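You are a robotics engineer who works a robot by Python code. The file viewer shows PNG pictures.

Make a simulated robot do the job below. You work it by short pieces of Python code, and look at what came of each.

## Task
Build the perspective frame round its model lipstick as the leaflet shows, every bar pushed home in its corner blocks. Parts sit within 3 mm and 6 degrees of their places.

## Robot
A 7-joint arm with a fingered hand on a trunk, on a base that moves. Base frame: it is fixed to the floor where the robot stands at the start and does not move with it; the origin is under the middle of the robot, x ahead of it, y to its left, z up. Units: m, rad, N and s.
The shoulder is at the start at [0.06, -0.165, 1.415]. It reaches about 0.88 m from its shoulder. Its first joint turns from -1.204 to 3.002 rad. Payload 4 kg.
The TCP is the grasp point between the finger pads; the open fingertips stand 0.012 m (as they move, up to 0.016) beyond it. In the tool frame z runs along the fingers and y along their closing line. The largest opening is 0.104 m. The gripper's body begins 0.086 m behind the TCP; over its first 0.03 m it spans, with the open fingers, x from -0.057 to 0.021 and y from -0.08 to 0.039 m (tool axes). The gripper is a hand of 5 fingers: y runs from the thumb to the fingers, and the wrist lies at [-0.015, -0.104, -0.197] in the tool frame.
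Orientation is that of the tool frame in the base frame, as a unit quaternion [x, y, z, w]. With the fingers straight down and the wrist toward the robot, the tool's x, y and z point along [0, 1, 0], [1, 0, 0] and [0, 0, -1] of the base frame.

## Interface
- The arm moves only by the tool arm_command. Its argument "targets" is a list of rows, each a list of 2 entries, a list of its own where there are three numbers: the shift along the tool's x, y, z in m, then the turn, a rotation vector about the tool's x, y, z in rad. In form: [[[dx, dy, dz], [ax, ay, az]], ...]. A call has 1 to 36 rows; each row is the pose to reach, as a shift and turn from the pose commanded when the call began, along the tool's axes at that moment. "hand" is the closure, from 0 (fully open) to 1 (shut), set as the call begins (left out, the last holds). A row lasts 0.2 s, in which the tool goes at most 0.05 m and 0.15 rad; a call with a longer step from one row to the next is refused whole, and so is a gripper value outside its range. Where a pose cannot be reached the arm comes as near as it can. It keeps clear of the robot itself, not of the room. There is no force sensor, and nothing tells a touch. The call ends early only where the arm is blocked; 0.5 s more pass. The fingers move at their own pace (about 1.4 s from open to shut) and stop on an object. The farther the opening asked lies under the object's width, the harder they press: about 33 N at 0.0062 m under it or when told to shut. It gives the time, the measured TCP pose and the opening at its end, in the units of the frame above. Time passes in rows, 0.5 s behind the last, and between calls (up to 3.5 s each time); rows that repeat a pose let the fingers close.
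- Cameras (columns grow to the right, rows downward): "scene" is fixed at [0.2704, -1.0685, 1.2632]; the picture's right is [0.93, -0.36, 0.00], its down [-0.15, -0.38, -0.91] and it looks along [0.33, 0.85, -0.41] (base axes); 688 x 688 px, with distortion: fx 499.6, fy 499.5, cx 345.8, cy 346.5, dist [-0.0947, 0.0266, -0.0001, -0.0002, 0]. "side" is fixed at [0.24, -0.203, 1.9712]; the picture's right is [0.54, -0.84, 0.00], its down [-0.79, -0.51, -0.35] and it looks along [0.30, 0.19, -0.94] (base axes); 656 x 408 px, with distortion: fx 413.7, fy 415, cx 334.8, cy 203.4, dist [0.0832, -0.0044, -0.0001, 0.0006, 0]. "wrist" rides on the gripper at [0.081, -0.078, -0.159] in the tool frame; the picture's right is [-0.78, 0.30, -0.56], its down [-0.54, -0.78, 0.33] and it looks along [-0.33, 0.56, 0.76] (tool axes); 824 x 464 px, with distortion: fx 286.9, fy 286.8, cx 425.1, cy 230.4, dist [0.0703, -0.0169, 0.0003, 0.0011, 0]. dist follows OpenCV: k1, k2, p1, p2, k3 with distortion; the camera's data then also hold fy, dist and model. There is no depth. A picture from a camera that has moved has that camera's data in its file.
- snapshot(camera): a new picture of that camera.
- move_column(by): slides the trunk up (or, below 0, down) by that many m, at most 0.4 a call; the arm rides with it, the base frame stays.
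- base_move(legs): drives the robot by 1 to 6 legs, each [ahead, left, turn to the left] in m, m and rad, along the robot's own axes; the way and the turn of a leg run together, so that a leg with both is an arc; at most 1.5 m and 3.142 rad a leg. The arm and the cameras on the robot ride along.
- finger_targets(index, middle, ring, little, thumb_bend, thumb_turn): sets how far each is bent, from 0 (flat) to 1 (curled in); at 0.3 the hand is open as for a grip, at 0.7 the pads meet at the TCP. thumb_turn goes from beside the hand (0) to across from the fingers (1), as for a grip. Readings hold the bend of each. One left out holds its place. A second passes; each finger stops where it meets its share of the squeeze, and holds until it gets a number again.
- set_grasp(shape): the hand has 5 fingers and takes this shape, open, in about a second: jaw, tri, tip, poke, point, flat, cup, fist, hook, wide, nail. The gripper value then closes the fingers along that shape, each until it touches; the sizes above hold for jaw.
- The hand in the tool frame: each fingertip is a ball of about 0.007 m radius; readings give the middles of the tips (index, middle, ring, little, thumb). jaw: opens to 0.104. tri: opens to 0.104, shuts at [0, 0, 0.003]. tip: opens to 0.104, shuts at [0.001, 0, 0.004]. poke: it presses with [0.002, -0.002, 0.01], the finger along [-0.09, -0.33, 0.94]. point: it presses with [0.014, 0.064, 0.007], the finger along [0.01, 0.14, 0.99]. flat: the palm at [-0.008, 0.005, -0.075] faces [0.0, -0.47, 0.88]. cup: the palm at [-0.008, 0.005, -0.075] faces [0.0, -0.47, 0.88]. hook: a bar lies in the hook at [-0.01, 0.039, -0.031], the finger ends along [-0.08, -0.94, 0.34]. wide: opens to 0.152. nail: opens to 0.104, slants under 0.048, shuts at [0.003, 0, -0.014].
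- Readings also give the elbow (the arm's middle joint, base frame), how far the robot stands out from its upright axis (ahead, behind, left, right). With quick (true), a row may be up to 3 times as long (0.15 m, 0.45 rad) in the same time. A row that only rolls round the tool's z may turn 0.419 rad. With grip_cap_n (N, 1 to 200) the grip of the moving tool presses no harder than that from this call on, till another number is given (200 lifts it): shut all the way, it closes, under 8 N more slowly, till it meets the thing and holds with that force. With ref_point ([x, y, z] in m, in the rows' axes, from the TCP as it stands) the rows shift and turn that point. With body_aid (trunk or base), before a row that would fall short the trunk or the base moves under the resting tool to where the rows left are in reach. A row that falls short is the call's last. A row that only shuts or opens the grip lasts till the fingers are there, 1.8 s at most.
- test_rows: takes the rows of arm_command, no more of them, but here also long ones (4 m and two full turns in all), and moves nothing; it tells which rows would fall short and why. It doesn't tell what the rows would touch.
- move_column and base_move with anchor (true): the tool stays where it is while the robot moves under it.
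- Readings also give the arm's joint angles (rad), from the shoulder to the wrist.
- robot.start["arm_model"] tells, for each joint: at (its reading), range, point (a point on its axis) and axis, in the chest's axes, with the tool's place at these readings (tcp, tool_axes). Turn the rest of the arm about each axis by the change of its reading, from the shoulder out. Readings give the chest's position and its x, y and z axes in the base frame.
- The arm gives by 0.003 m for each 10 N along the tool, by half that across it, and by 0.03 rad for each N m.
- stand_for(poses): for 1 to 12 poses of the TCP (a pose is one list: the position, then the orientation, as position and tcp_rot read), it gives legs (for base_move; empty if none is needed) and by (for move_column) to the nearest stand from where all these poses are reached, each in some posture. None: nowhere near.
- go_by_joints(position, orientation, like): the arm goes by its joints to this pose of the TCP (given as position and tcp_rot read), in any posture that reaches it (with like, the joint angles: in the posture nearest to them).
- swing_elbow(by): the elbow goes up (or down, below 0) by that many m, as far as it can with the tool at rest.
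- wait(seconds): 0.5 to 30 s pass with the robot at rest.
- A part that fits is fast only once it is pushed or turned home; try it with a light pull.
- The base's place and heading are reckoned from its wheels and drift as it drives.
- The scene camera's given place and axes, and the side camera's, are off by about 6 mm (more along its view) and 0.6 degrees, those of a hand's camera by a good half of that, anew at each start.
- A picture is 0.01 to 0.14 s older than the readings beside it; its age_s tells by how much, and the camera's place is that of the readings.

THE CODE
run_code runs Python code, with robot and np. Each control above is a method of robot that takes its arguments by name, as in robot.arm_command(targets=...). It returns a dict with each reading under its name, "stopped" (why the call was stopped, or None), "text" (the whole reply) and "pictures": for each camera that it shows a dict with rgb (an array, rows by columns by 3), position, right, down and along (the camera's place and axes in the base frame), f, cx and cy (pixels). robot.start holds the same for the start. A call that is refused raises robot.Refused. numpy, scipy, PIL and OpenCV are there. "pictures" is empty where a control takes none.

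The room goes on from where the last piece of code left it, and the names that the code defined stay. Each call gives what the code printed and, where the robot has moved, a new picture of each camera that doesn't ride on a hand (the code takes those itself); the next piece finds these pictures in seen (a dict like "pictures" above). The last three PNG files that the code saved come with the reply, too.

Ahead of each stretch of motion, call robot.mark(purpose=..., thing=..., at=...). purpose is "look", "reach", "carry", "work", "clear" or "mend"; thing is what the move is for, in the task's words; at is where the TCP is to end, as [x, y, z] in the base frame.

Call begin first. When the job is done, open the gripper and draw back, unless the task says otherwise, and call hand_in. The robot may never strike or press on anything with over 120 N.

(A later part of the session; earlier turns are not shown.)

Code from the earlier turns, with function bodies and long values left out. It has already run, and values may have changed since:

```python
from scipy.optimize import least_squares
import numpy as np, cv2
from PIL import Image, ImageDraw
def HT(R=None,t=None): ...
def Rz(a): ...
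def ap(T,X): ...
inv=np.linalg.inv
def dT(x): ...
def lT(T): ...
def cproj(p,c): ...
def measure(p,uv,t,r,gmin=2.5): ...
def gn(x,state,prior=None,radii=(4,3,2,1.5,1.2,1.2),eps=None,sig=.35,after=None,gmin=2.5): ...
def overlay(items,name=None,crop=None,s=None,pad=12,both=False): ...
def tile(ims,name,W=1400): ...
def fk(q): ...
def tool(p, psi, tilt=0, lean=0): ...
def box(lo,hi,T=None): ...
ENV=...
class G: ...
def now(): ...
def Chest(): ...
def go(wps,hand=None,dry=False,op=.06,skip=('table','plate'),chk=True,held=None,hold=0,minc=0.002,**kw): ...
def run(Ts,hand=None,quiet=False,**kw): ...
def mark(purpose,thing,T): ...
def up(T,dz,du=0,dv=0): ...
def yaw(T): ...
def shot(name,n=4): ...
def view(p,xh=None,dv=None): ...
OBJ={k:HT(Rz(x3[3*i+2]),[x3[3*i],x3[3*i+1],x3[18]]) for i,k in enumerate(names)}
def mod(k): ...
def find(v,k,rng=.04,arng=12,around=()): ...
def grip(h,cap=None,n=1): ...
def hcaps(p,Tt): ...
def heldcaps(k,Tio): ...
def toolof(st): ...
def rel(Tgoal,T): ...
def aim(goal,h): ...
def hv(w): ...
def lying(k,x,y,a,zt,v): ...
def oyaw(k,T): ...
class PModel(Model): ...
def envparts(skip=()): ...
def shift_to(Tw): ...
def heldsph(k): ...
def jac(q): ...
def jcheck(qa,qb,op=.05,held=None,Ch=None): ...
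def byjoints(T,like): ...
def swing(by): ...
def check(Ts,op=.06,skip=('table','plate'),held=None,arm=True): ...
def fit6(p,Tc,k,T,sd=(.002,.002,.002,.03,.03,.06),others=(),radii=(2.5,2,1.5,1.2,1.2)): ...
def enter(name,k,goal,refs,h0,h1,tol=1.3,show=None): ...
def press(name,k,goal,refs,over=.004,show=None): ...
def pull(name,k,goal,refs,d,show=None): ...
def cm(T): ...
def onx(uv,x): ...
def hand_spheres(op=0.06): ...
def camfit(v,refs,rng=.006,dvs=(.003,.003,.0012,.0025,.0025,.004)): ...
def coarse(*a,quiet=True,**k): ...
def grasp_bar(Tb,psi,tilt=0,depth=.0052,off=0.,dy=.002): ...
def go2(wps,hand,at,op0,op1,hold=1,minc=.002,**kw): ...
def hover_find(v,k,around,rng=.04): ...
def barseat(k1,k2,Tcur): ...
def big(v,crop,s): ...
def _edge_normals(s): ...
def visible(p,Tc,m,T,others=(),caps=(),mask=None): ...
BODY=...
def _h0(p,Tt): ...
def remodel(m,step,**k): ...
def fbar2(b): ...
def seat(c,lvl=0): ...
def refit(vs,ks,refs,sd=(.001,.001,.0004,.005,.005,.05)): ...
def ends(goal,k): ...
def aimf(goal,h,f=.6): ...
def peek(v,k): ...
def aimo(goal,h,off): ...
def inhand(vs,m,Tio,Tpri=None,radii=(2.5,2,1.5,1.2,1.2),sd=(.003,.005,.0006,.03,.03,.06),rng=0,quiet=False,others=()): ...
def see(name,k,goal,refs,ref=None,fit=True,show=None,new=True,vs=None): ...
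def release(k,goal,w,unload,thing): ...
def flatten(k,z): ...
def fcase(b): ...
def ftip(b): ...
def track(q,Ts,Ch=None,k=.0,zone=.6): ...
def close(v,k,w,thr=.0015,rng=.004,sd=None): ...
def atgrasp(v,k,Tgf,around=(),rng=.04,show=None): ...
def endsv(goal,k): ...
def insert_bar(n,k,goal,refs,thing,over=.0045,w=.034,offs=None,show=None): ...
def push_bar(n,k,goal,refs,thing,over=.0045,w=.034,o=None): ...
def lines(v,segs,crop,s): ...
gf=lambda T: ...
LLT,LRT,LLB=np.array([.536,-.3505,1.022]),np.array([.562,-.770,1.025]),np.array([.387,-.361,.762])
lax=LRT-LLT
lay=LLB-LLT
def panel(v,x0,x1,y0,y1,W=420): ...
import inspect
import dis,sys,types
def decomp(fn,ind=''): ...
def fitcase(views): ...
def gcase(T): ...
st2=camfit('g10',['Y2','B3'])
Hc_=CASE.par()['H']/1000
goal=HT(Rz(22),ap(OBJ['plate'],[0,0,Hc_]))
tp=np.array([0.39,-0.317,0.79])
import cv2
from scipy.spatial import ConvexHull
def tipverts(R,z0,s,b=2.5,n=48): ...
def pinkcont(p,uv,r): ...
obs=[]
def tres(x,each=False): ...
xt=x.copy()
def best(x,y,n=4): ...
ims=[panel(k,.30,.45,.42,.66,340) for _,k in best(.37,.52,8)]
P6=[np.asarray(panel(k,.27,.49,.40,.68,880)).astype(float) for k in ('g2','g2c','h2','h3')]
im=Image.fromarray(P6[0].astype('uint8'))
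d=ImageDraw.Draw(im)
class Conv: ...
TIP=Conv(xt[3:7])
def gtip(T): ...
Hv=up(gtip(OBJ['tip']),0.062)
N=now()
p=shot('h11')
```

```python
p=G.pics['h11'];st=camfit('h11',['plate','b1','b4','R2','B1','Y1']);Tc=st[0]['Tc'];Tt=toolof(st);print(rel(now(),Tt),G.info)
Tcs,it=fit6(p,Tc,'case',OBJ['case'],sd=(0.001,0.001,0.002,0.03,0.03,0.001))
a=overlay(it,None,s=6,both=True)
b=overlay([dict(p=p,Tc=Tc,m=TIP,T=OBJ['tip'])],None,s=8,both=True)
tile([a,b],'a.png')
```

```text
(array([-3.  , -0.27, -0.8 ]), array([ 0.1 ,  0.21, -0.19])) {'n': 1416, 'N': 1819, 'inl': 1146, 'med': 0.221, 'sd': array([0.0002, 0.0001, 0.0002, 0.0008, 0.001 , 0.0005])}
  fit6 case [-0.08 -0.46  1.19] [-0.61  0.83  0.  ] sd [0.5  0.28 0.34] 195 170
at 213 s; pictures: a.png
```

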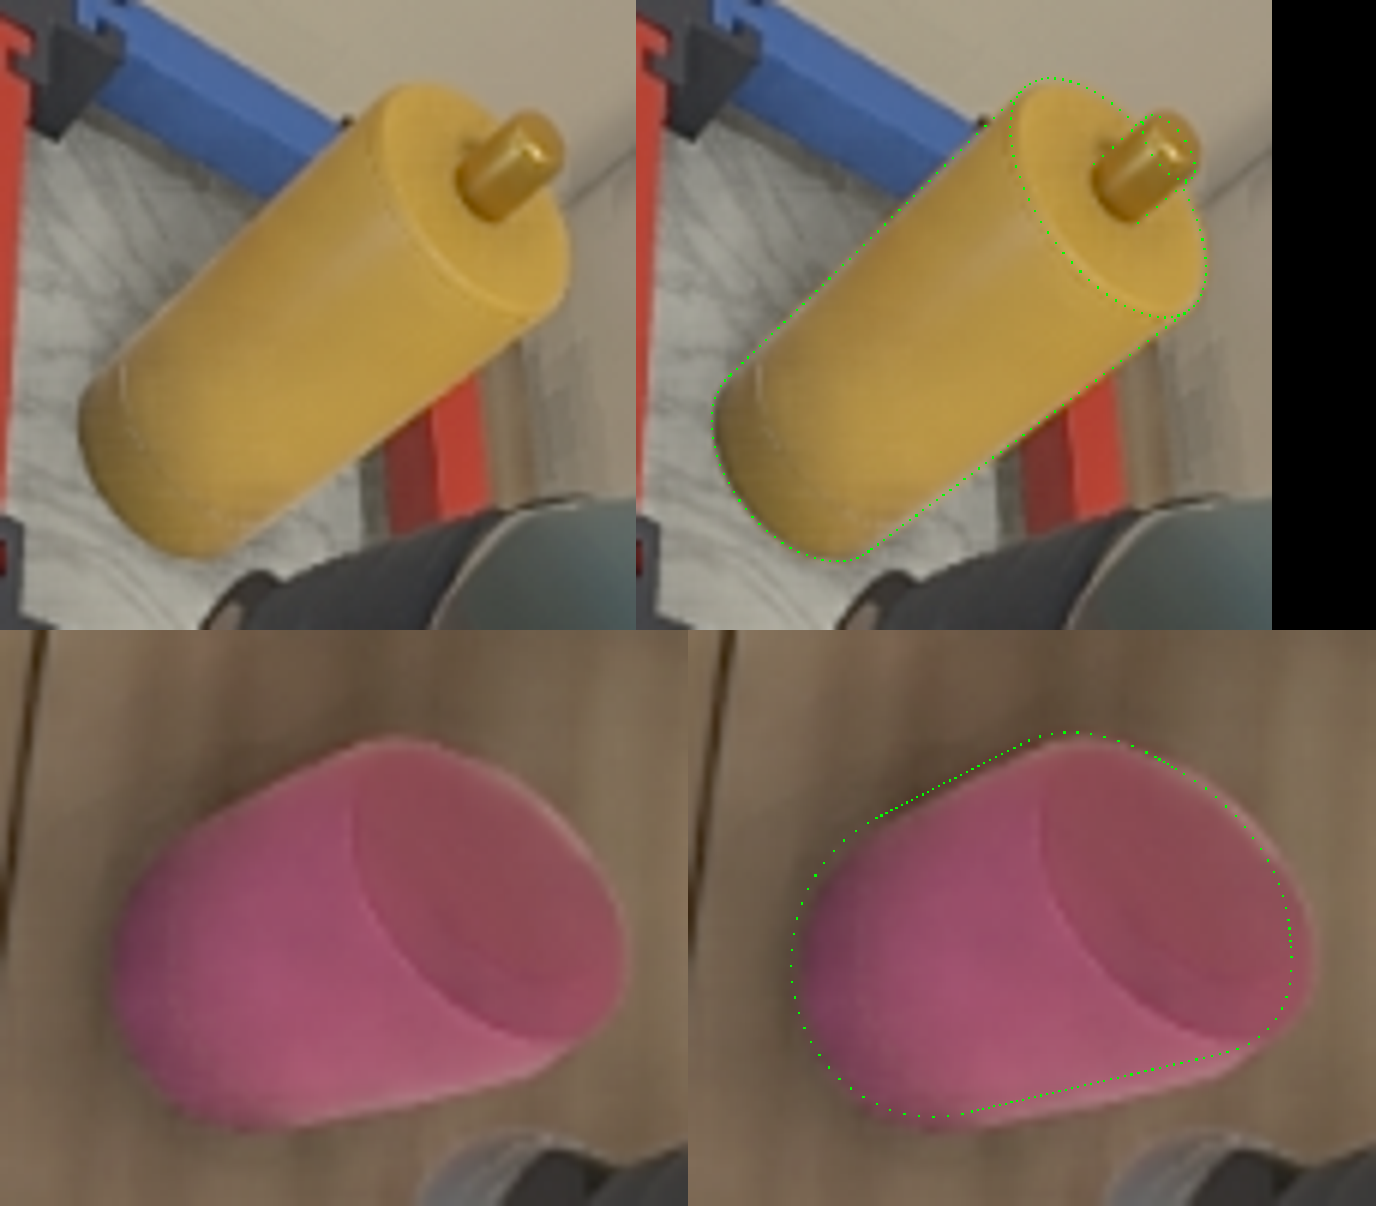

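```python
def tipverts(R,z0,s,Rt=15,z1=35,s1=0,n=48):
    a=np.arange(n)*2*np.pi/n;c_,s_=np.cos(a),np.sin(a)
    return np.r_[np.c_[R*c_,R*s_,0*a],np.c_[R*c_,R*s_,z1+s1*R*c_],np.c_[Rt*c_,Rt*s_,z0+s*Rt*c_]]
obs=[o for o in obs if o[0] not in('h11','u2a0')]
Xc=ap(inv(Tc),tp);uv=cproj(p,Xc[None])[0];obs.append(('h11',p,Tc,pinkcont(p,uv,42)))
# crease points in h11
U=visible(p,Tc,TIP,OBJ['tip'])[1];cr=(int(U[:,0].min()-12),int(U[:,1].min()-12))
g=np.array([(352,800),(356,850),(375,900),(405,950),(450,995),(500,1030),(545,1043)],float);g[:,1]-=630
g=g/8-0.5+cr;t=np.gradient(g,axis=0);t/=np.linalg.norm(t,axis=1)[:,None]
cre,n_,w_=measure(p,g,t,1.2,1.0);print(np.round(cre-g,2),w_)
NP=9
def tres(x,each=False):
    V=tipverts(*x[3:NP])/1000;T=HT(Rz(x[2]),[x[0]/1000,x[1]/1000,G.zt]);o=[]
    for i,(k,p,Tc_,c_) in enumerate(obs):
        U=cproj(p,ap(inv(Tc_)@T,V))+x[NP+2*i:NP+2+2*i];E=ConvexHull(U).equations
        o.append((c_@E[:,:2].T+E[:,2]).max(1)*(1.5 if k=='h11' else 1))
        if k=='h11': E=ConvexHull(U[96:]).equations;o.append(3*(cre@E[:,:2].T+E[:,2]).max(1))
    if each: return o
    return np.r_[np.concatenate(o),x[NP:-2]*0.5,x[-2:]*20]
for s1,z1 in ((0,30),(0.5,42)):
    x=np.r_[394,-314,-101,17,56,.7,15,z1,s1,np.zeros(2*len(obs))]
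    r_=least_squares(tres,x,loss='cauchy',f_scale=0.6);x=r_.x;print(np.round(x[:NP],2),r_.cost,np.round(np.sqrt(np.diag(np.linalg.inv(r_.jac.T@r_.jac)))[:NP]*0.4,2));print([round(float(np.median(abs(e))),2) for e in tres(x,True)])
xt=x.copy();ims=[]
for i,(k,p_,Tc_,c_) in enumerate(obs):
    V=tipverts(*x[3:NP])/1000;T=HT(Rz(x[2]),[x[0]/1000,x[1]/1000,G.zt]);U=cproj(p_,ap(inv(Tc_)@T,V))+x[NP+2*i:NP+2+2*i]
    c0=U.mean(0);r=int(np.ptp(U,axis=0).max()*0.7);cr=(int(c0[0]-r),int(c0[1]-r),int(c0[0]-r)+2*r,int(c0[1]-r)+2*r);s=420/(2*r)
    im=Image.fromarray((255*(p_['rgb']/255.)**0.7).astype('uint8')).crop(cr).resize((420,420),Image.BICUBIC);d=ImageDraw.Draw(im)
    for a in (U-cr[:2]+0.5)*s: d.rectangle([a[0]-.6,a[1]-.6,a[0]+.6,a[1]+.6],fill=(0,255,0))
    ims.append(im)
tile(ims,'a.png')
```

```text
[[ 0.01 -0.  ]
 [-0.44  0.1 ]
 [-0.75  0.37]
 [-0.43  0.34]
 [-0.4   0.47]
 [-0.03  0.05]
 [ 0.06 -0.2 ]] [0.2932 0.6712 0.7045 0.8098 1.     1.     0.8401]
[ 394.97 -314.62  -95.44   17.39   53.01    0.75   15.46   44.93    0.46] 73.1816512912218 [0.05 0.04 0.69 0.02 0.16 0.01 0.06 0.29 0.02]
[0.18, 0.18, 0.18, 0.16, 0.34, 0.15, 0.18, 0.3, 0.19, 5.09]
[ 394.96 -314.62  -95.32   17.39   52.97    0.75   15.47   44.88    0.46] 73.17895890502115 [0.05 0.04 0.66 0.02 0.16 0.01 0.06 0.29 0.02]
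[0.18, 0.18, 0.18, 0.16, 0.34, 0.15, 0.18, 0.3, 0.2, 5.24]
at 213 s; pictures: a.png
```

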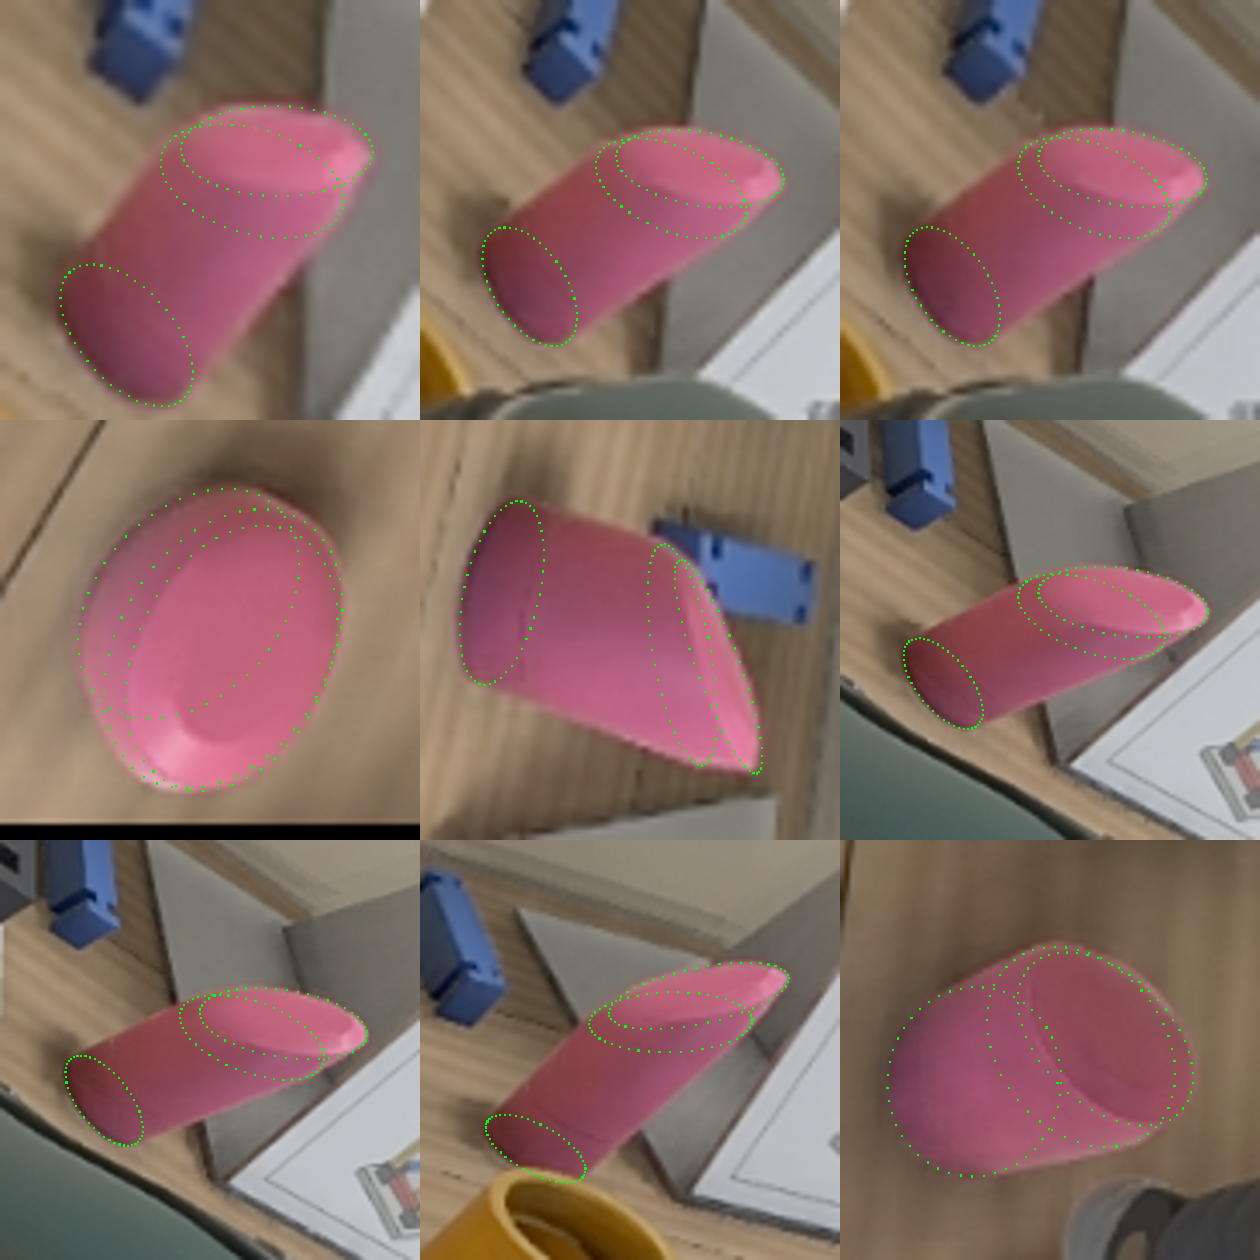

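```python
def tipverts2(R,z0,s,z1,k1,k2,n=48,m=5):
    a=np.arange(n)*2*np.pi/n;c_,s_=np.cos(a),np.sin(a)
    rf=lambda z:R-k1*np.maximum(z-z1,0)-k2*0.01*np.maximum(z-z1,0)**2
    z=np.full(n,z0,float)
    for i in range(25): z=z0+s*rf(z)*c_
    V=[np.c_[R*c_,R*s_,0*a]]
    for t in np.linspace(0,1,m):
        zz_=np.minimum(z1,z)*(1-t)+z*t;V.append(np.c_[rf(zz_)*c_,rf(zz_)*s_,zz_])
    return np.concatenate(V)
def tres(x,each=False,vf=tipverts2):
    V=vf(*x[3:NP])/1000;T=HT(Rz(x[2]),[x[0]/1000,x[1]/1000,G.zt]);o=[]
    for i,(k,p,Tc_,c_) in enumerate(obs):
        U=cproj(p,ap(inv(Tc_)@T,V))+x[NP+2*i:NP+2+2*i];E=ConvexHull(U).equations
        o.append((c_@E[:,:2].T+E[:,2]).max(1)*(1.5 if k=='h11' else 1))
        if k=='h11': E=ConvexHull(U[-48:]).equations;o.append(2*(cre@E[:,:2].T+E[:,2]).max(1))
    if each: return o
    return np.r_[np.concatenate(o),x[NP:-2]*0.5,x[-2:]*20]
for vf,ini in ((tipverts2,[17.3,54,.75,35,.05,.1]),(tipverts,[17.4,54,.75,15,45,.5])):
  for y0 in (-105,-90):
    x=np.r_[395,-314.6,y0,ini,xt[NP:]]
    x=least_squares(tres,x,loss='soft_l1',f_scale=1.0,kwargs=dict(vf=vf)).x
    r_=least_squares(tres,x,loss='cauchy',f_scale=0.8,kwargs=dict(vf=vf));x=r_.x;print(np.round(x[:NP],2),round(r_.cost,1));print([round(float(np.median(abs(e))),2) for e in tres(x,True,vf)],np.round(tres(x,True,vf)[-1]/2,1))
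  if vf is tipverts2: xt2=x.copy()
def enh(k,crop,s):
    a=G.pics[k]['rgb'][crop[1]:crop[3],crop[0]:crop[2]].astype(np.float32);a=cv2.resize(a,None,fx=s,fy=s,interpolation=cv2.INTER_CUBIC)
    m=(a[...,0]+a[...,2]-2*a[...,1])>50;lo=np.percentile(a[m],1,axis=0);hi=np.percentile(a[m],99.5,axis=0)
    return Image.fromarray(np.clip((a-lo)/(hi-lo)*255,0,255).astype('uint8'))
ims=[]
for k,p_,Tc_,c_ in obs:
    if k in('h11','p1h','g6','q0'):
        c0=(c_.min(0)+c_.max(0))/2;r=int(np.ptp(c_,axis=0).max()*.6);ims.append(enh(k,(int(c0[0]-r),int(c0[1]-r),int(c0[0]-r)+2*r,min(464,int(c0[1]-r)+2*r)),600/(2*r)))
tile(ims,'a.png')
```

```text
[ 394.33 -314.81  -94.05   16.88   51.63    0.83   13.67   -0.08    0.2 ] 104.9
[0.19, 0.19, 0.19, 0.26, 0.41, 0.19, 0.21, 0.31, 0.27, 8.07] [-5.6 -6.1 -5.1 -4.  -2.7 -1.6 -0.8]
[ 394.33 -314.81  -94.05   16.88   51.63    0.83   13.67   -0.08    0.2 ] 104.9
[0.19, 0.19, 0.19, 0.26, 0.41, 0.19, 0.21, 0.31, 0.27, 8.07] [-5.6 -6.1 -5.1 -4.  -2.7 -1.6 -0.8]
[ 394.98 -314.59  -95.64   17.42   53.06    0.75   15.44   44.82    0.46] 87.0
[0.2, 0.19, 0.2, 0.17, 0.35, 0.15, 0.18, 0.3, 0.2, 3.24] [-1.6 -2.5 -2.3 -2.1 -1.5 -0.8 -0.3]
[ 394.98 -314.59  -95.64   17.42   53.06    0.75   15.44   44.82    0.46] 87.0
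[0.2, 0.19, 0.2, 0.17, 0.35, 0.15, 0.18, 0.3, 0.2, 3.24] [-1.6 -2.5 -2.3 -2.1 -1.5 -0.8 -0.3]
at 213 s; pictures: a.png
```

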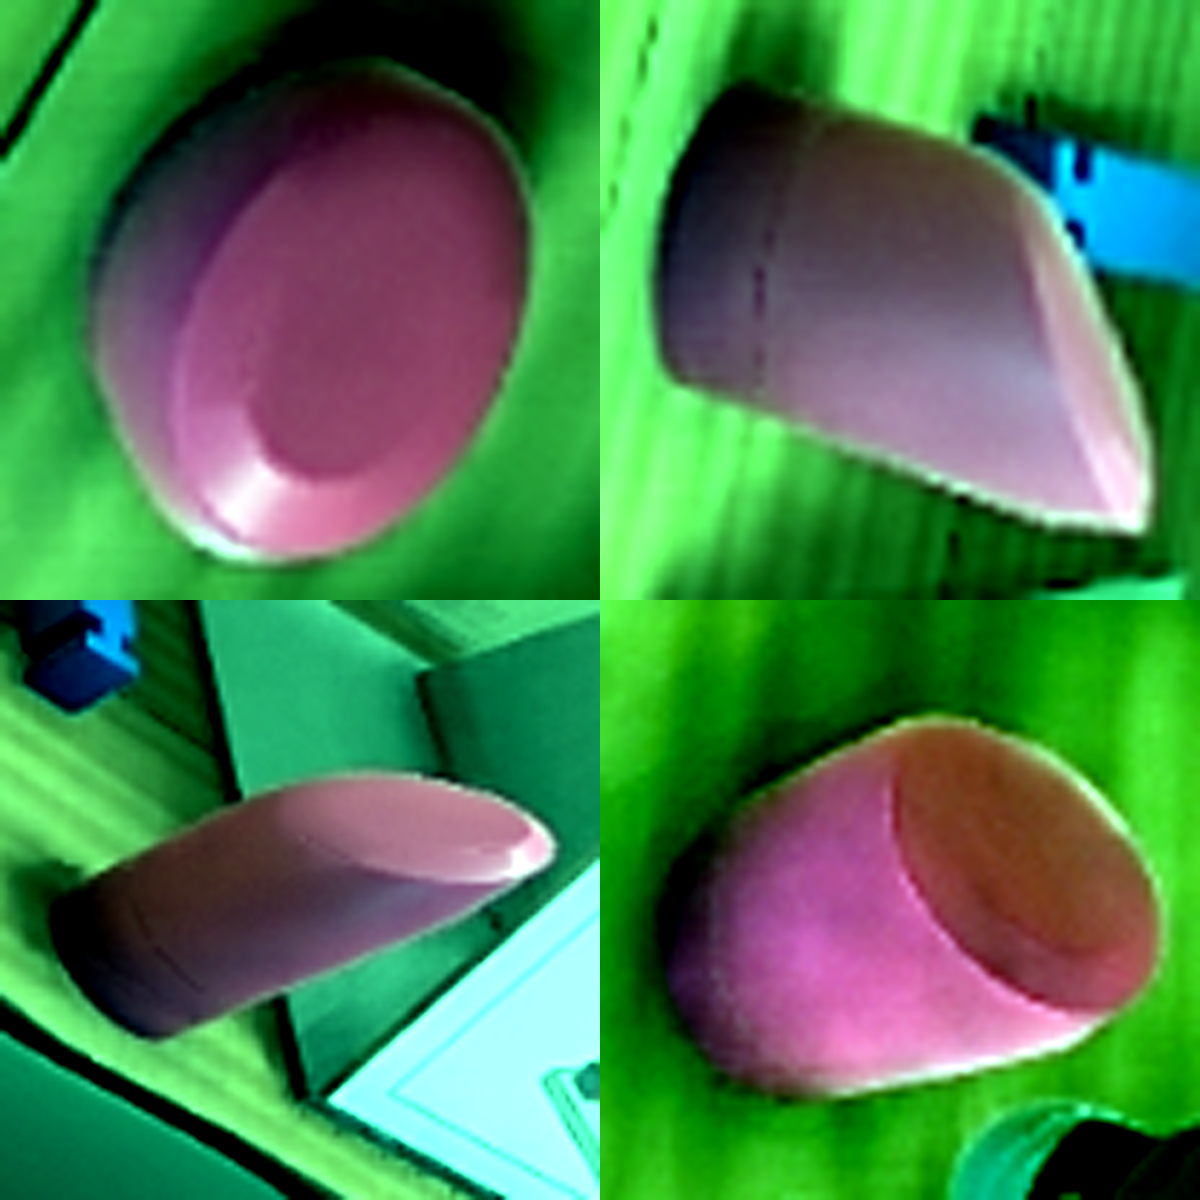

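```python
pk={'p1h':((0,0),[(250,175),(205,260),(178,340),(176,420),(190,490),(230,535)],[(252,400),(265,450),(300,477),(345,475),(400,440)]),
'q0':((600,0),[(1015,200),(1030,270),(1050,350),(1078,430),(1108,510)],[]),
'g6':((0,600),[(300,825),(350,858),(410,876),(470,882),(520,876)],[]),
'h11':((600,600),[(893,790),(905,860),(940,920),(985,968),(1040,1003),(1085,1015)],[(950,880),(1000,925),(1060,950),(1110,940)])}
CR={}
for k,p_,Tc_,c_ in obs:
    if k in pk:
        c0=(c_.min(0)+c_.max(0))/2;r=int(np.ptp(c_,axis=0).max()*.6);o=np.array([int(c0[0]-r),int(c0[1]-r)]);s=600/(2*r)
        CR[k]=[(np.array(g,float).reshape(-1,2)-pk[k][0]+0.5)/s-0.5+o for g in pk[k][1:]]
def tipverts(R,z0,s,Rt,z1,s1,Ri,z3,s3,x2=0,x3=0,n=48):
    a=np.arange(n)*2*np.pi/n;c_,s_=np.cos(a),np.sin(a)
    return np.r_[np.c_[R*c_,R*s_,0*a],np.c_[R*c_,R*s_,z1+s1*R*c_],np.c_[Rt*c_+x2,Rt*s_,z0+s*Rt*c_],np.c_[Ri*c_+x3,Ri*s_,z3+s3*Ri*c_]]
NP=14
def tres(x,each=False):
    V=tipverts(*x[3:NP])/1000;T=HT(Rz(x[2]),[x[0]/1000,x[1]/1000,G.zt]);o=[]
    for i,(k,p,Tc_,c_) in enumerate(obs):
        U=cproj(p,ap(inv(Tc_)@T,V))+x[NP+2*i:NP+2+2*i];E=ConvexHull(U).equations
        o.append((c_@E[:,:2].T+E[:,2]).max(1)*(1.5 if k=='h11' else 1))
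        for g,Ur in zip(CR.get(k,[]),(U[96:144],U[144:])):
            if len(g): E=ConvexHull(Ur).equations;o.append(2*(g@E[:,:2].T+E[:,2]).max(1))
    if each: return o
    return np.r_[np.concatenate(o),x[NP:-2]*0.5,x[-2:]*20]
for y0 in (-105,-90):
    x=np.r_[395,-314.6,y0,17.4,53,.75,15,43,.4,10,55,.75,0,0,xt[9:]]
    x=least_squares(tres,x,loss='soft_l1',f_scale=1.0).x
    r_=least_squares(tres,x,loss='cauchy',f_scale=0.8);x=r_.x;print(np.round(x[:NP],2),round(r_.cost,1));print([round(float(np.median(abs(e))),2) for e in tres(x,True)])
xt3=x.copy();ims=[]
for i,(k,p_,Tc_,c_) in enumerate(obs):
  if k in pk:
    V=tipverts(*x[3:NP])/1000;T=HT(Rz(x[2]),[x[0]/1000,x[1]/1000,G.zt]);U=cproj(p_,ap(inv(Tc_)@T,V))+x[NP+2*i:NP+2+2*i]
    c0=(c_.min(0)+c_.max(0))/2;r=int(np.ptp(c_,axis=0).max()*.6);cr=(int(c0[0]-r),int(c0[1]-r),int(c0[0]-r)+2*r,int(c0[1]-r)+2*r);s=600/(2*r)
    im=enh(k,cr,s);d=ImageDraw.Draw(im)
    for a in (U-cr[:2]+0.5)*s: d.rectangle([a[0]-1,a[1]-1,a[0]+1,a[1]+1],fill=(255,255,0))
    ims.append(im)
tile(ims,'a.png')
```

```text
[ 395.07 -314.54  -97.81   17.45   54.21    0.69   15.     44.72    0.46    8.65   58.63    0.7     0.64    1.32] 86.6
[0.2, 0.21, 0.2, 0.19, 1.36, 0.27, 0.19, 0.28, 0.15, 0.66, 0.19, 0.25, 0.19, 2.82, 1.02]
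[ 395.05 -314.57  -96.37   17.44   54.3     0.69   14.9    44.74    0.46    9.44   52.49    1.34    0.74    0.5 ] 88.8
[0.2, 0.21, 0.23, 0.19, 1.29, 0.2, 0.29, 0.29, 0.14, 0.88, 0.2, 0.29, 0.18, 3.02, 0.12]
at 213 s; pictures: a.png
```

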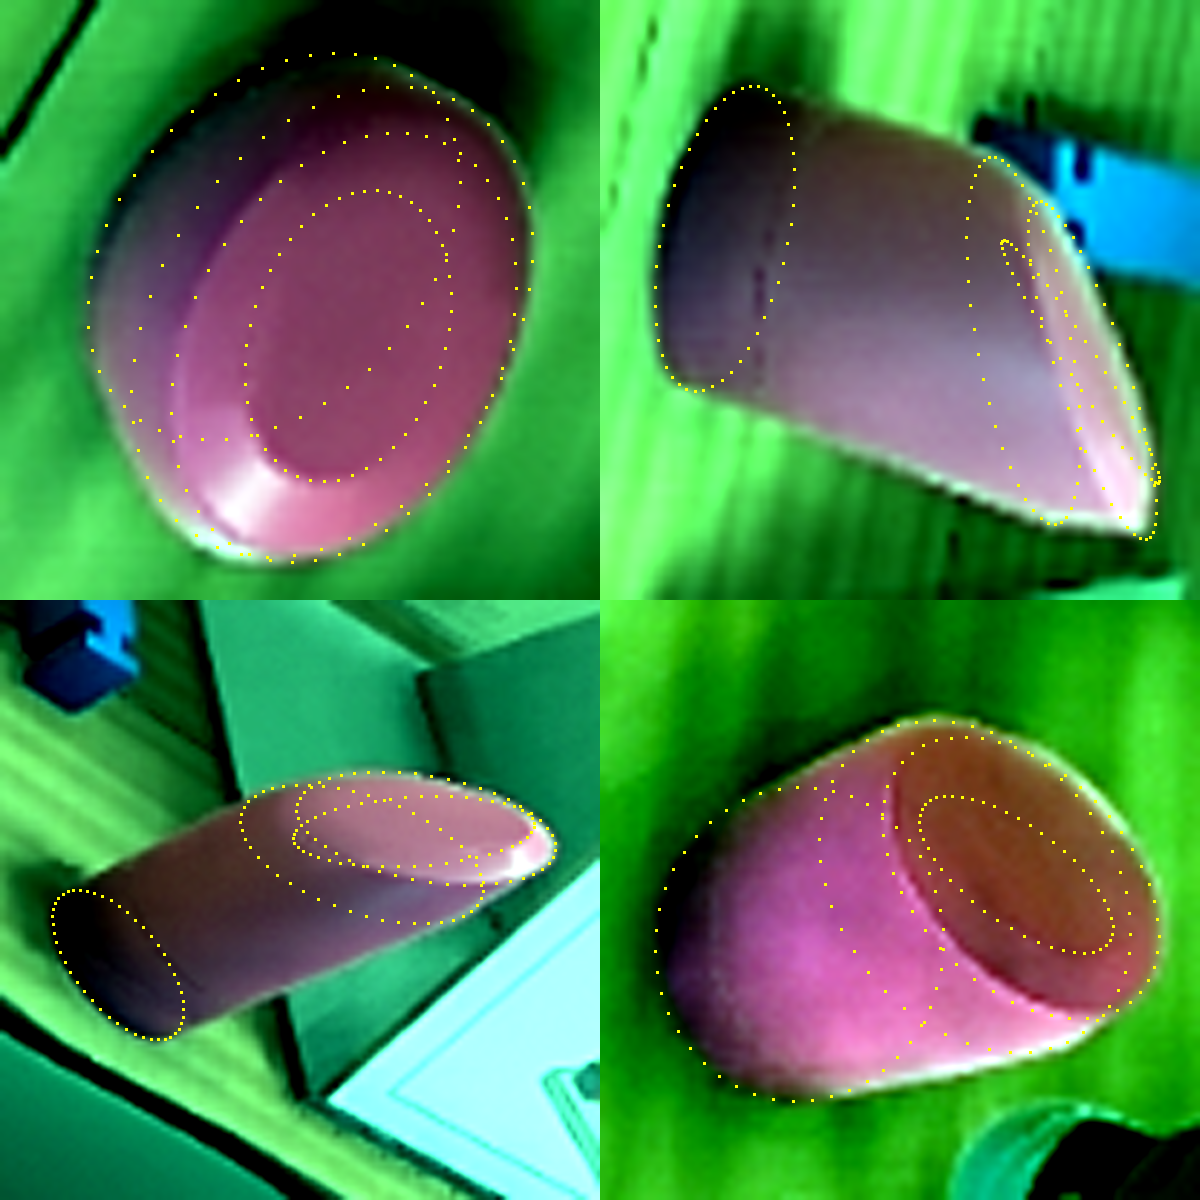

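```python
par=[17.3,54.2,.69,14.9,44.7,.46,8.65,57.5,.7,.6,1.3]
p=G.pics['h11']
for R in (16.8,17.1,17.4):
    par[0]=R;TIP.setp(par);T0=HT(Rz(-97),[0.395,-0.3146,G.zt])
    f=lambda x:[dict(p=p,Tc=Tc,m=TIP,T=HT(None,[x[0],x[1],0])@T0)]
    x,info=gn(np.zeros(2),f,radii=(2,1.5,1.2,1.2),gmin=1.2);print(R,x*1000,info)
par[0]=17.1;TIP.setp(par);x,info=gn(np.zeros(2),f,radii=(2,1.5,1.2,1.2),gmin=1.2);OBJ['tip']=f(x)[0]['T']
ENV.pop('tip',None)
def gtip(T): return tool(T[:3,3]+[0,0,0.031],70)@HT(None,[0,0.0012,0])
G.Tg=gtip(OBJ['tip']);G.off0=np.array([-0.002,-0.0007,-0.0015])
mark('reach','pink lipstick tip',G.Tg)
go([(cm(G.Tg),0,0.5)],op=0.06,hold=1)
p=shot('g11');st2=camfit('g11',['plate','b1','b4','R2','B1','Y1','case']);G.Tt=toolof(st2)
print(np.round(lT(inv(G.Tt)@G.Tg)*1000,1),rel(now(),G.Tt))
overlay([dict(p=p,Tc=st2[0]['Tc'],m=TIP,T=OBJ['tip'])],'a.png',s=5,pad=35,both=True)
```

```text
16.8 [ 0.4388 -0.9387] {'n': 99, 'N': 136, 'inl': 82, 'med': 0.197, 'sd': array([0.0001, 0.0001])}
17.1 [ 0.435  -0.6731] {'n': 97, 'N': 135, 'inl': 89, 'med': 0.155, 'sd': array([0.0001, 0.0001])}
17.4 [ 0.3866 -0.3716] {'n': 116, 'N': 137, 'inl': 79, 'med': 0.245, 'sd': array([0.0001, 0.0001])}
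  rows 5 hand [('leaf1', 0.007), ('leaf1base', 0.018), ('o_b4', 0.028)] arm [('leaf1', -0.03)] marg 0.06 D 0.51..0.538 q2max 0.93 q6max -0.99 qend [ 0.4  0.9  0.7  0.1  1.1 -1.  -1.9]
Traceback (most recent call last):
  File "code136", line 12, in <module>
    go([(cm(G.Tg),0,0.5)],op=0.06,hold=1)
    ~~^^^^^^^^^^^^^^^^^^^^^^^^^^^^^^^^^^^
RuntimeError: clearance
at 213 s; pictures: scene, side
```

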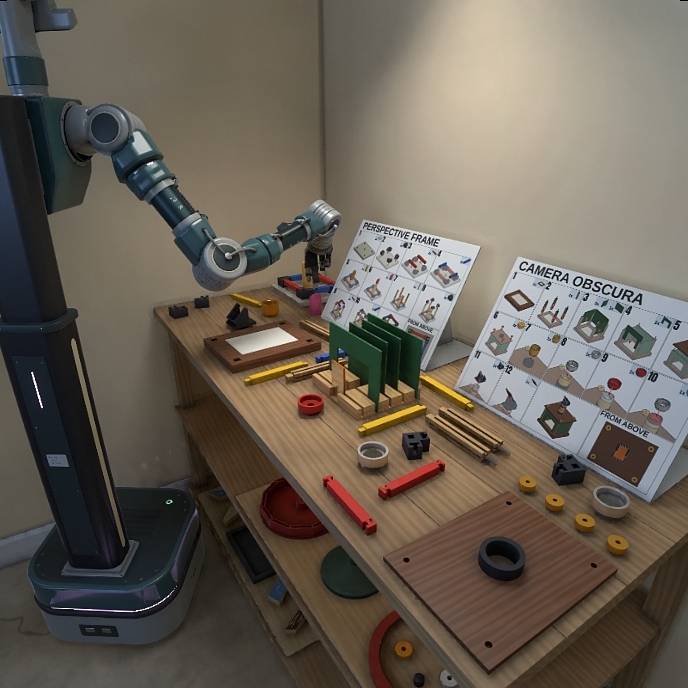

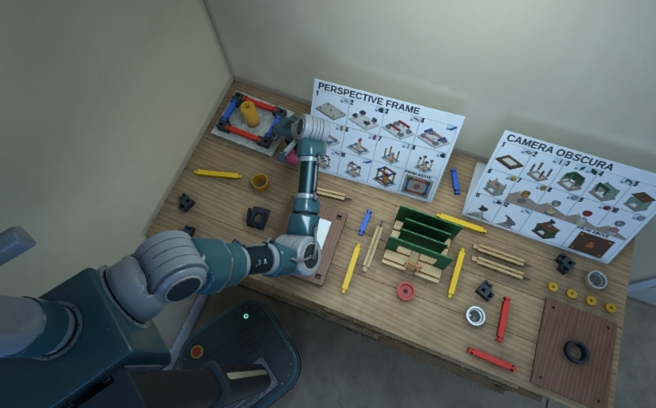

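```python
for n in 'check track jac fk rod arm_spheres'.split(): decomp(globals()[n])
```

```text
def check (Ts, op=0.06, skip=('table', 'plate'), held=None, arm=True) : Ch=Chest(); hs=hand_spheres(op); H={}; A={}; if held NONE->L98; hs=np.r_[(hs,held)]; L98:; Q=track(G.q,Ts,Ch); L162:; for in Ts (end L300); T=it; append np.linalg.norm((ap((inv(Ch)@T),WR)-SH)); ->L162; L300:; Ts; Dm=[]; T=T; L330:; for in zip(Ts,Q) (end L658); _=it; T=_0; q=_1; L410:; for in clear(apS(T,hs),skip).items() (end L484); _=it; k=_0; v=_1; H[k]=min(H.get(k,9),v); ->L410; L484:; clear(apS(T,hs),skip).items(); L576:; for in clear(apS(Ch,arm_spheres(q))).items() (end L650); _=it; k=_0; v=_1; A[k]=min(A.get(k,9),v); ->L576; L650:; clear(apS(Ch,arm_spheres(q))).items(); ->L330; L658:; zip(Ts,Q); mg=min(<<genexpr>>(Q)); print('  rows',len(Ts),'hand',worst(H,3),'arm',worst(A,1),('marg %.2f'%mg),('D %.2f..%.3f'%(min(Dm),max(Dm))),('q2max %.2f q6max %.2f'%(Q[(:,1)].max(),Q[(:,5)].max())),'qend',np.round(Q[-1],1)); return (min(min(H.values()),min(A.values())),mg); !SWAP; !SWAP; T=?
   def <genexpr> ('.0',) : L10:; for in .0 (end L46); q=it; yield qmargin(q); qmargin(q); ->L10; L46:; .0; return None; CALL_INTRINSIC_1
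def track (q, Ts, Ch=None, k=0.0, zone=0.6) : if Ch NOT_NONE->L28; ->L30; L28:; L30:; Ch=Ch; out=[]; q=np.array(q,float); L92:; for in Ts (end L1134); T=it; Tc=(inv(Ch)@T); L150:; for in range(25) (end L1062); i=it; _=jac(q); Tn=_0; J=_1; e=np.r_[((Tc[(:3,3)]-Tn[(:3,3)]),Rot.from_matrix((Tc[(:3,:3)]@Tn[(:3,:3)].T)).as_rotvec())]; if (abs(e).max()<0.0003) FALSE->L452; range(25); ->L1066; L452:; dq=(J.T@np.linalg.solve(((J@J.T)+(1e-05*np.eye(6))),e)); m=np.where((dq>0),(QR[(:,1)]-q),(q-QR[(:,0)])); w=(np.clip((m/zone),0.01,1)**2); w[3]=1; dq=(w*(J.T@np.linalg.solve((((J*w)@J.T)+(1e-06*np.eye(6))),e))); q=(q+(dq*min(1,(0.04/(abs(dq).max()+1e-09))))); ->L150; L1062:; Ts; L1066:; out.append(q.copy()); ->L92; L1134:; Chest(); return np.array(out)
def jac (q) : _=fk(q); T=_0; ps=_1; ax=_2; return (T,np.r_[(np.cross(ax,(T[(:3,3)]-ps)).T,ax.T)])
def fk (q) : T=np.eye(4); ps=[]; as_=[]; L74:; for in range(7) (end L354); i=it; ps.append(ap(T,AP[i])); as_.append((T[(:3,:3)]@AX[i])); R=rod(AX[i],(q[i]-q0[i])); T=(T@HT(R,(AP[i]-(R@AP[i])))); ->L74; L354:; range(7); return ((T@T0),np.array(ps),np.array(as_))
def rod (a, t) : K=np.array([[0,-a[2],a[1]],[a[2],0,-a[0]],[-a[1],a[0],0]]); return ((np.eye(3)+(np.sin(t)*K))+(((1-np.cos(t))*K)@K))
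def arm_spheres (q) : _=fk(q); T=_0; ps=_1; ax=_2; S=((((seg(ps[1],ps[3],0.05,7)+seg((ps[3]-(ax[3]*0.03)),(ps[3]+(ax[3]*0.03)),0.052,2))+seg(ps[3],ps[4],0.047,3))+seg(ps[4],ps[5],0.038,7))+seg((ps[5]-(ax[5]*0.03)),(ps[5]+(ax[5]*0.03)),0.038,2)); return np.array(S)
at 213 s; pictures: none, as the robot has not moved
```

```python
am=robot.start['arm_model'];print({k:v for k,v in am.items() if k in('tcp','tool_axes')},type(am),list(am.keys()))
def gl(co):
    s=set()
    for I in dis.get_instructions(co):
        if I.opname=='LOAD_GLOBAL': s.add(I.argval)
    for k in co.co_consts:
        if isinstance(k,types.CodeType): s|=gl(k)
    return s
use={}
for n_,o_ in list(globals().items()):
    if inspect.isfunction(o_) and o_.__globals__ is globals():
        for g_ in gl(o_.__code__):
            if g_ in globals() and not callable(globals()[g_]) and not isinstance(globals()[g_],types.ModuleType): use.setdefault(g_,[]).append(n_)
print({k:v[:6] for k,v in use.items()})
```

```text
{'tcp': [0.2045, 0.2361, -0.454], 'tool_axes': [[-0.0001, 1.0, -0.0003], [1.0, 0.0001, 0.0001], [0.0001, -0.0003, -1.0]]} <class 'dict'> ['at', 'range', 'point', 'axis', 'slides', 'tcp', 'tool_axes']
{'groups': ['res'], 'W0': ['res'], 'C0': ['res'], 'S0': ['res'], 'D0': ['res'], 'keys': ['res'], 'RT_': ['T2B', 'B2T', 'edge_u'], 'TO': ['T2B', 'B2T'], 'AX': ['fk'], 'AP': ['fk'], 'T0': ['fk', 'f'], 'q0': ['fk'], 'TB': ['p7'], 'WR': ['ik_all', 'hand_spheres', 'report', 'check'], 'SH': ['ik_all', 'report', 'check'], 'RZ0': ['ik_all'], 'QR': ['ik_all', 'qmargin', 'track'], 'ENV': ['clear', 'envparts'], 'robot': ['go', 'run', 'mark', 'shot', 'drive', 'byjoints'], 'views': ['stt'], 'BL': ['stt', 'aft', 'st1', 'mod'], 'BODY': ['stt', 'best', 'st1', 'scenefit', 'items', 'inhand'], 'MOUNT': ['view', 'tipsim',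 'inhand', 'toolof', 'atgrasp', 'fit6'], 'v0': ['pri'], 'lax': ['best', 'panel'], 'LLT': ['best', 'panel'], 'lay': ['best', 'panel'], 'x3': ['st1'], 'Tc': ['st1', 'f'], 'Tt': ['st1'], 'p': ['st1', 'f'], 'TIP': ['mod', 'f'], 'PL': ['mod'], 'YEL': ['mod', '_lying'], 'BLU': ['mod'], 'RED': ['mod'], 'CASE': ['mod', 'fitcase'], 'OBJ': ['lying', 'scenefit', 'items', 'locate', 'find', 'seat'], 'DONE': ['lying', 'oyaw', 'see', 'release'], 'CORN': ['seat'], 'pc': ['onx'], 'Tm': ['onx'], 'CR': ['tres'], 'obs': ['tres'], 'NP': ['tres']}
at 213 s; pictures: none, as the robot has not moved
```

```python
T0=HT(np.array(am['tool_axes']).T,am['tcp'])
print(rel(inv(G.TB)@G.meas,Chest()@fk(G.q)[0]))
_KEEP={k:globals()[k] for k in 'AX AP T0 q0 WR SH RZ0 QR ENV BL BODY MOUNT lax LLT lay PL YEL BLU RED CASE TIP OBJ DONE CORN FIX up now go run see view box seg tool rel cm hv yaw items close press enter release seat check track clear worst tile big lines mod find grip aim ends rows note desc err mark shot swing plan ray tri proj rect ap inv'.split() if k in globals()}
def guard():
    for k,v in _KEEP.items():
        if globals()[k] is not v: print('restored',k);globals()[k]=v
go([(cm(G.Tg),0,0.5)],op=0.06,hold=1)
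p=shot('g11');st2=camfit('g11',['plate','b1','b4','R2','B1','Y1','case']);G.Tt=toolof(st2)
print(np.round(lT(inv(G.Tt)@G.Tg)*1000,1),rel(now(),G.Tt))
overlay([dict(p=p,Tc=st2[0]['Tc'],m=TIP,T=OBJ['tip'])],'a.png',s=5,pad=35,both=True)
```

```text
(array([ 0.27, -1.07, -0.33]), array([-0.16,  0.05, -0.03]))
  rows 5 hand [('leaf1', 0.007), ('leaf1base', 0.018), ('o_b4', 0.028)] arm [('leaf1', 0.073)] marg 0.62 D 0.51..0.538 q2max 0.59 q6max -1.30 qend [-0.2  0.6  0.8  1.4  1.1 -1.3 -1. ]
t214.2 [ 0.3954 -0.3139  0.7918] psi 69.9 tilt -0.0 lean -0.1 | err mm [-2.4 -0.5 -0.5] deg [ 0.11 -0.03 -0.1 ] | w 0.0599 q [-0.18  0.55  0.79  1.37  1.06 -1.3  -1.05] elb [ 0.06 -0.48  0.98] zc 1.264 
[-2.   0.7  0.4 -0.2 -0.1 -2.1] (array([-4.15, -0.71, -1.14]), array([-0.01,  0.01, -0.12]))
at 214 s; pictures: scene, side, a.png
```

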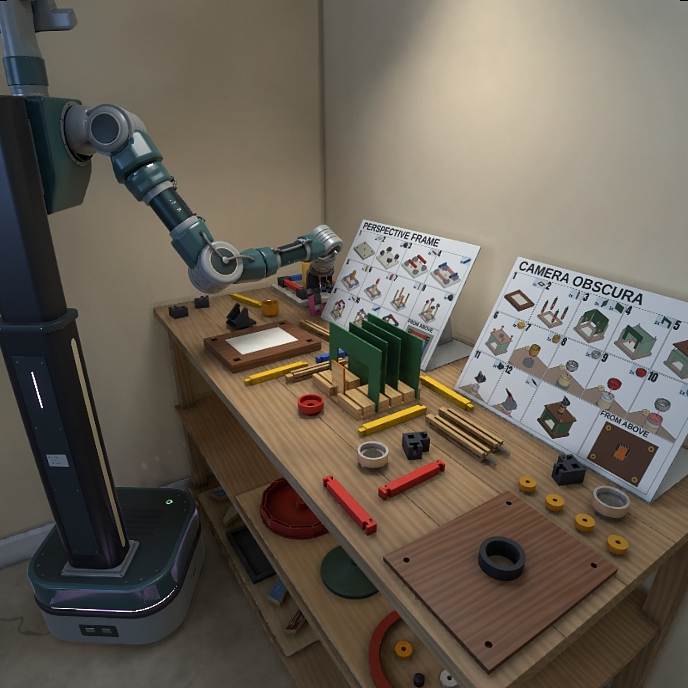

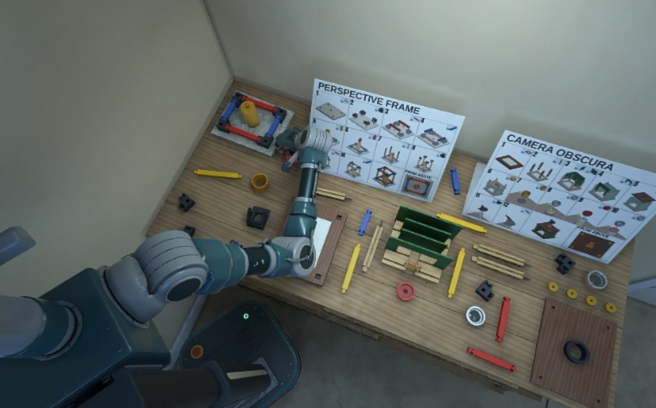

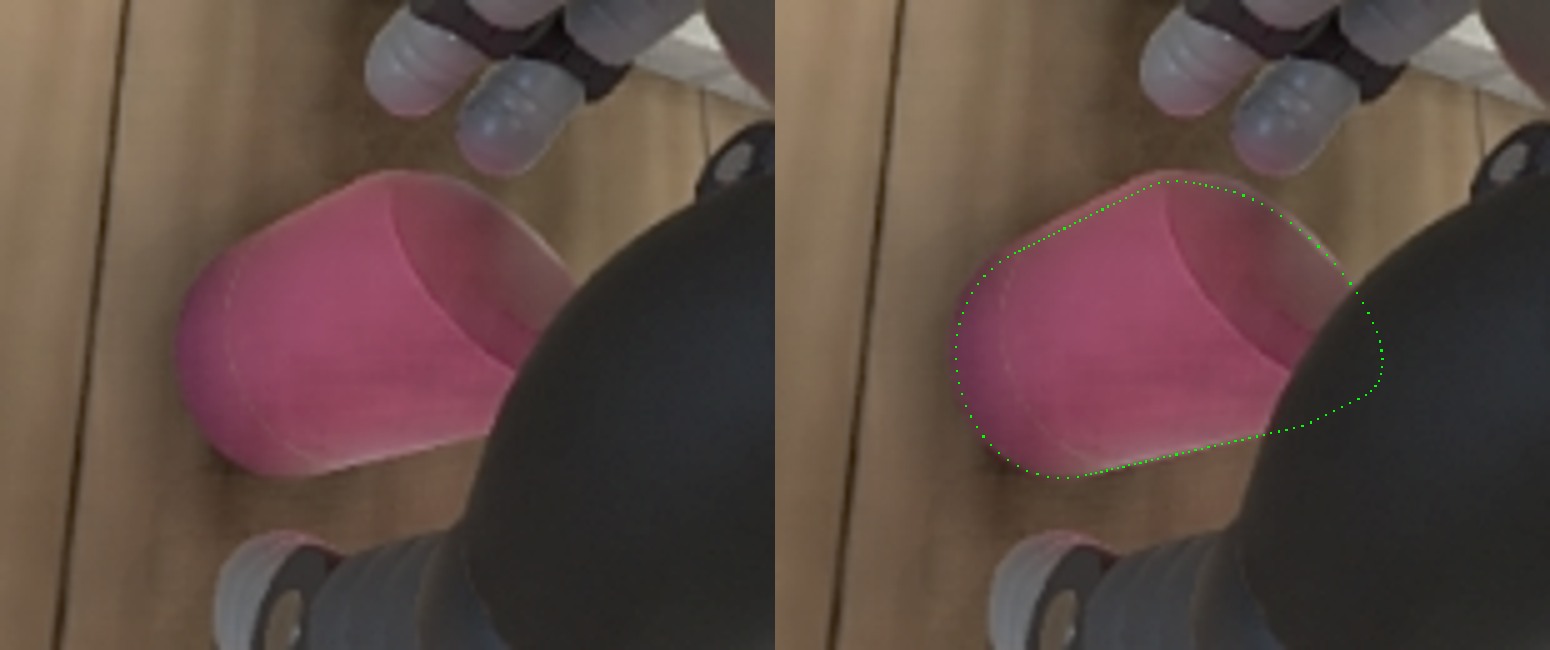

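```python
def fit_tip_pink(views,Tp,freeR=True,free=(0,1),sd=(3,3,1,2,2,3)):
    # views: list of (p,Tc,caps); returns pose
    cs=[]
    for p_,Tc_,cp in views:
        Xc=ap(inv(Tc_)@Tp,[0,0,0.03]);uv=cproj(p_,Xc[None])[0];c_=pinkcont(p_,uv,286*0.06/Xc[2])
        U=visible(p_,Tc_,TIP,Tp,(),cp,BODY)[1]
        c_=c_[np.linalg.norm(c_[:,None]-U[None],axis=2).min(1)<2.5];cs.append(c_)
    def rs(x):
        pr=TIP.p.copy()
        if freeR: pr[0]+=x[6];pr[3]+=x[6]
        V=tipverts(*pr)/1000;T=Tp@dT(np.r_[x[:3]/1000,np.radians(x[3:6])]);o=[]
        for (p_,Tc_,cp),c_ in zip(views,cs):
            E=ConvexHull(cproj(p_,ap(inv(Tc_)@T,V))).equations;o.append((c_@E[:,:2].T+E[:,2]).max(1))
        return np.r_[np.concatenate(o),x[:6]/np.array(sd)*0.6,x[6]*0.1]
    r_=least_squares(rs,np.zeros(7),loss='cauchy',f_scale=0.6);x=r_.x
    print('  tipfit',np.round(x,2),'n',[len(c_) for c_ in cs],'med',round(float(np.median(abs(r_.fun[:-7]))),2))
    return Tp@dT(np.r_[x[:3]/1000,np.radians(x[3:6])]),x[6]
vw=[(G.pics['h11'],Tc,hcaps(G.pics['h11'],Tt)),(p,st2[0]['Tc'],hcaps(p,G.Tt))]
Tn,dR=fit_tip_pink(vw,OBJ['tip'],sd=(3,3,.01,.01,.01,1))
pr=TIP.p.copy();pr[0]+=dR;pr[3]+=dR;TIP.setp(pr);OBJ['tip']=Tn;print(pr,Tn[:3,3],yaw(Tn))
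G.Tg=gtip(Tn);d_=lT(inv(G.Tt)@G.Tg);print(np.round(d_*1000,1))
A=now()@HT(None,[d_[0]*0.7,d_[1]*0.7,0])
run([A,A],hand=hv(0.0255))
p=shot('g11c');st3=camfit('g11c',['plate','b1','b4','R2','B1','Y1','case']);G.Tt=toolof(st3)
Th,_=fit_tip_pink([(p,st3[0]['Tc'],hcaps(p,G.Tt))],OBJ['tip'],False,sd=(3,3,.3,1.5,1.5,1.5))
G.Tio=inv(G.Tt)@Th;G.Tpri=G.Tio.copy();print(np.round(G.Tio,4),G.r['fingertips'])
overlay([dict(p=p,Tc=st3[0]['Tc'],m=TIP,T=Th)],'a.png',s=5,pad=35,both=True)
```

```text
tipfit [-0.49 -0.83 -0.   -0.    0.    1.74  0.21] n [161, 153] med 0.22
[17.3106 54.2     0.69   15.1106 44.7     0.46    8.65   57.5     0.7     0.6     1.3   ] [ 0.3947 -0.3147  0.7598] -95.26248678484882
[-1.1  1.   0.4 -0.2 -0.1 -2.1]
t215.1 [ 0.3974 -0.315   0.793 ] psi 69.9 tilt -0.0 lean -0.1 | err mm [-1.5 -1.9  0.7] deg [ 0.11 -0.03 -0.1 ] | w 0.0314 q [-0.17  0.56  0.79  1.37  1.06 -1.3  -1.05] elb [ 0.06 -0.48  0.99] zc 1.264 
  tipfit [ 0.44  0.2   0.23  2.19  0.65 -0.42  0.  ] n [118] med 0.24
[[-0.2504 -0.9676  0.0332  0.0001]
 [-0.9681  0.2498 -0.0212 -0.0008]
 [ 0.0122 -0.0375 -0.9992  0.0317]
 [ 0.      0.      0.      1.    ]] [[0.0088, 0.0223, 0.0034], [-0.0088, 0.0222, 0.0039], [-0.0248, -0.0067, -0.0552], [-0.0367, -0.0089, -0.0619], [0.0, -0.0255, 0.0031]]
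at 215 s; pictures: scene, side, a.png
```

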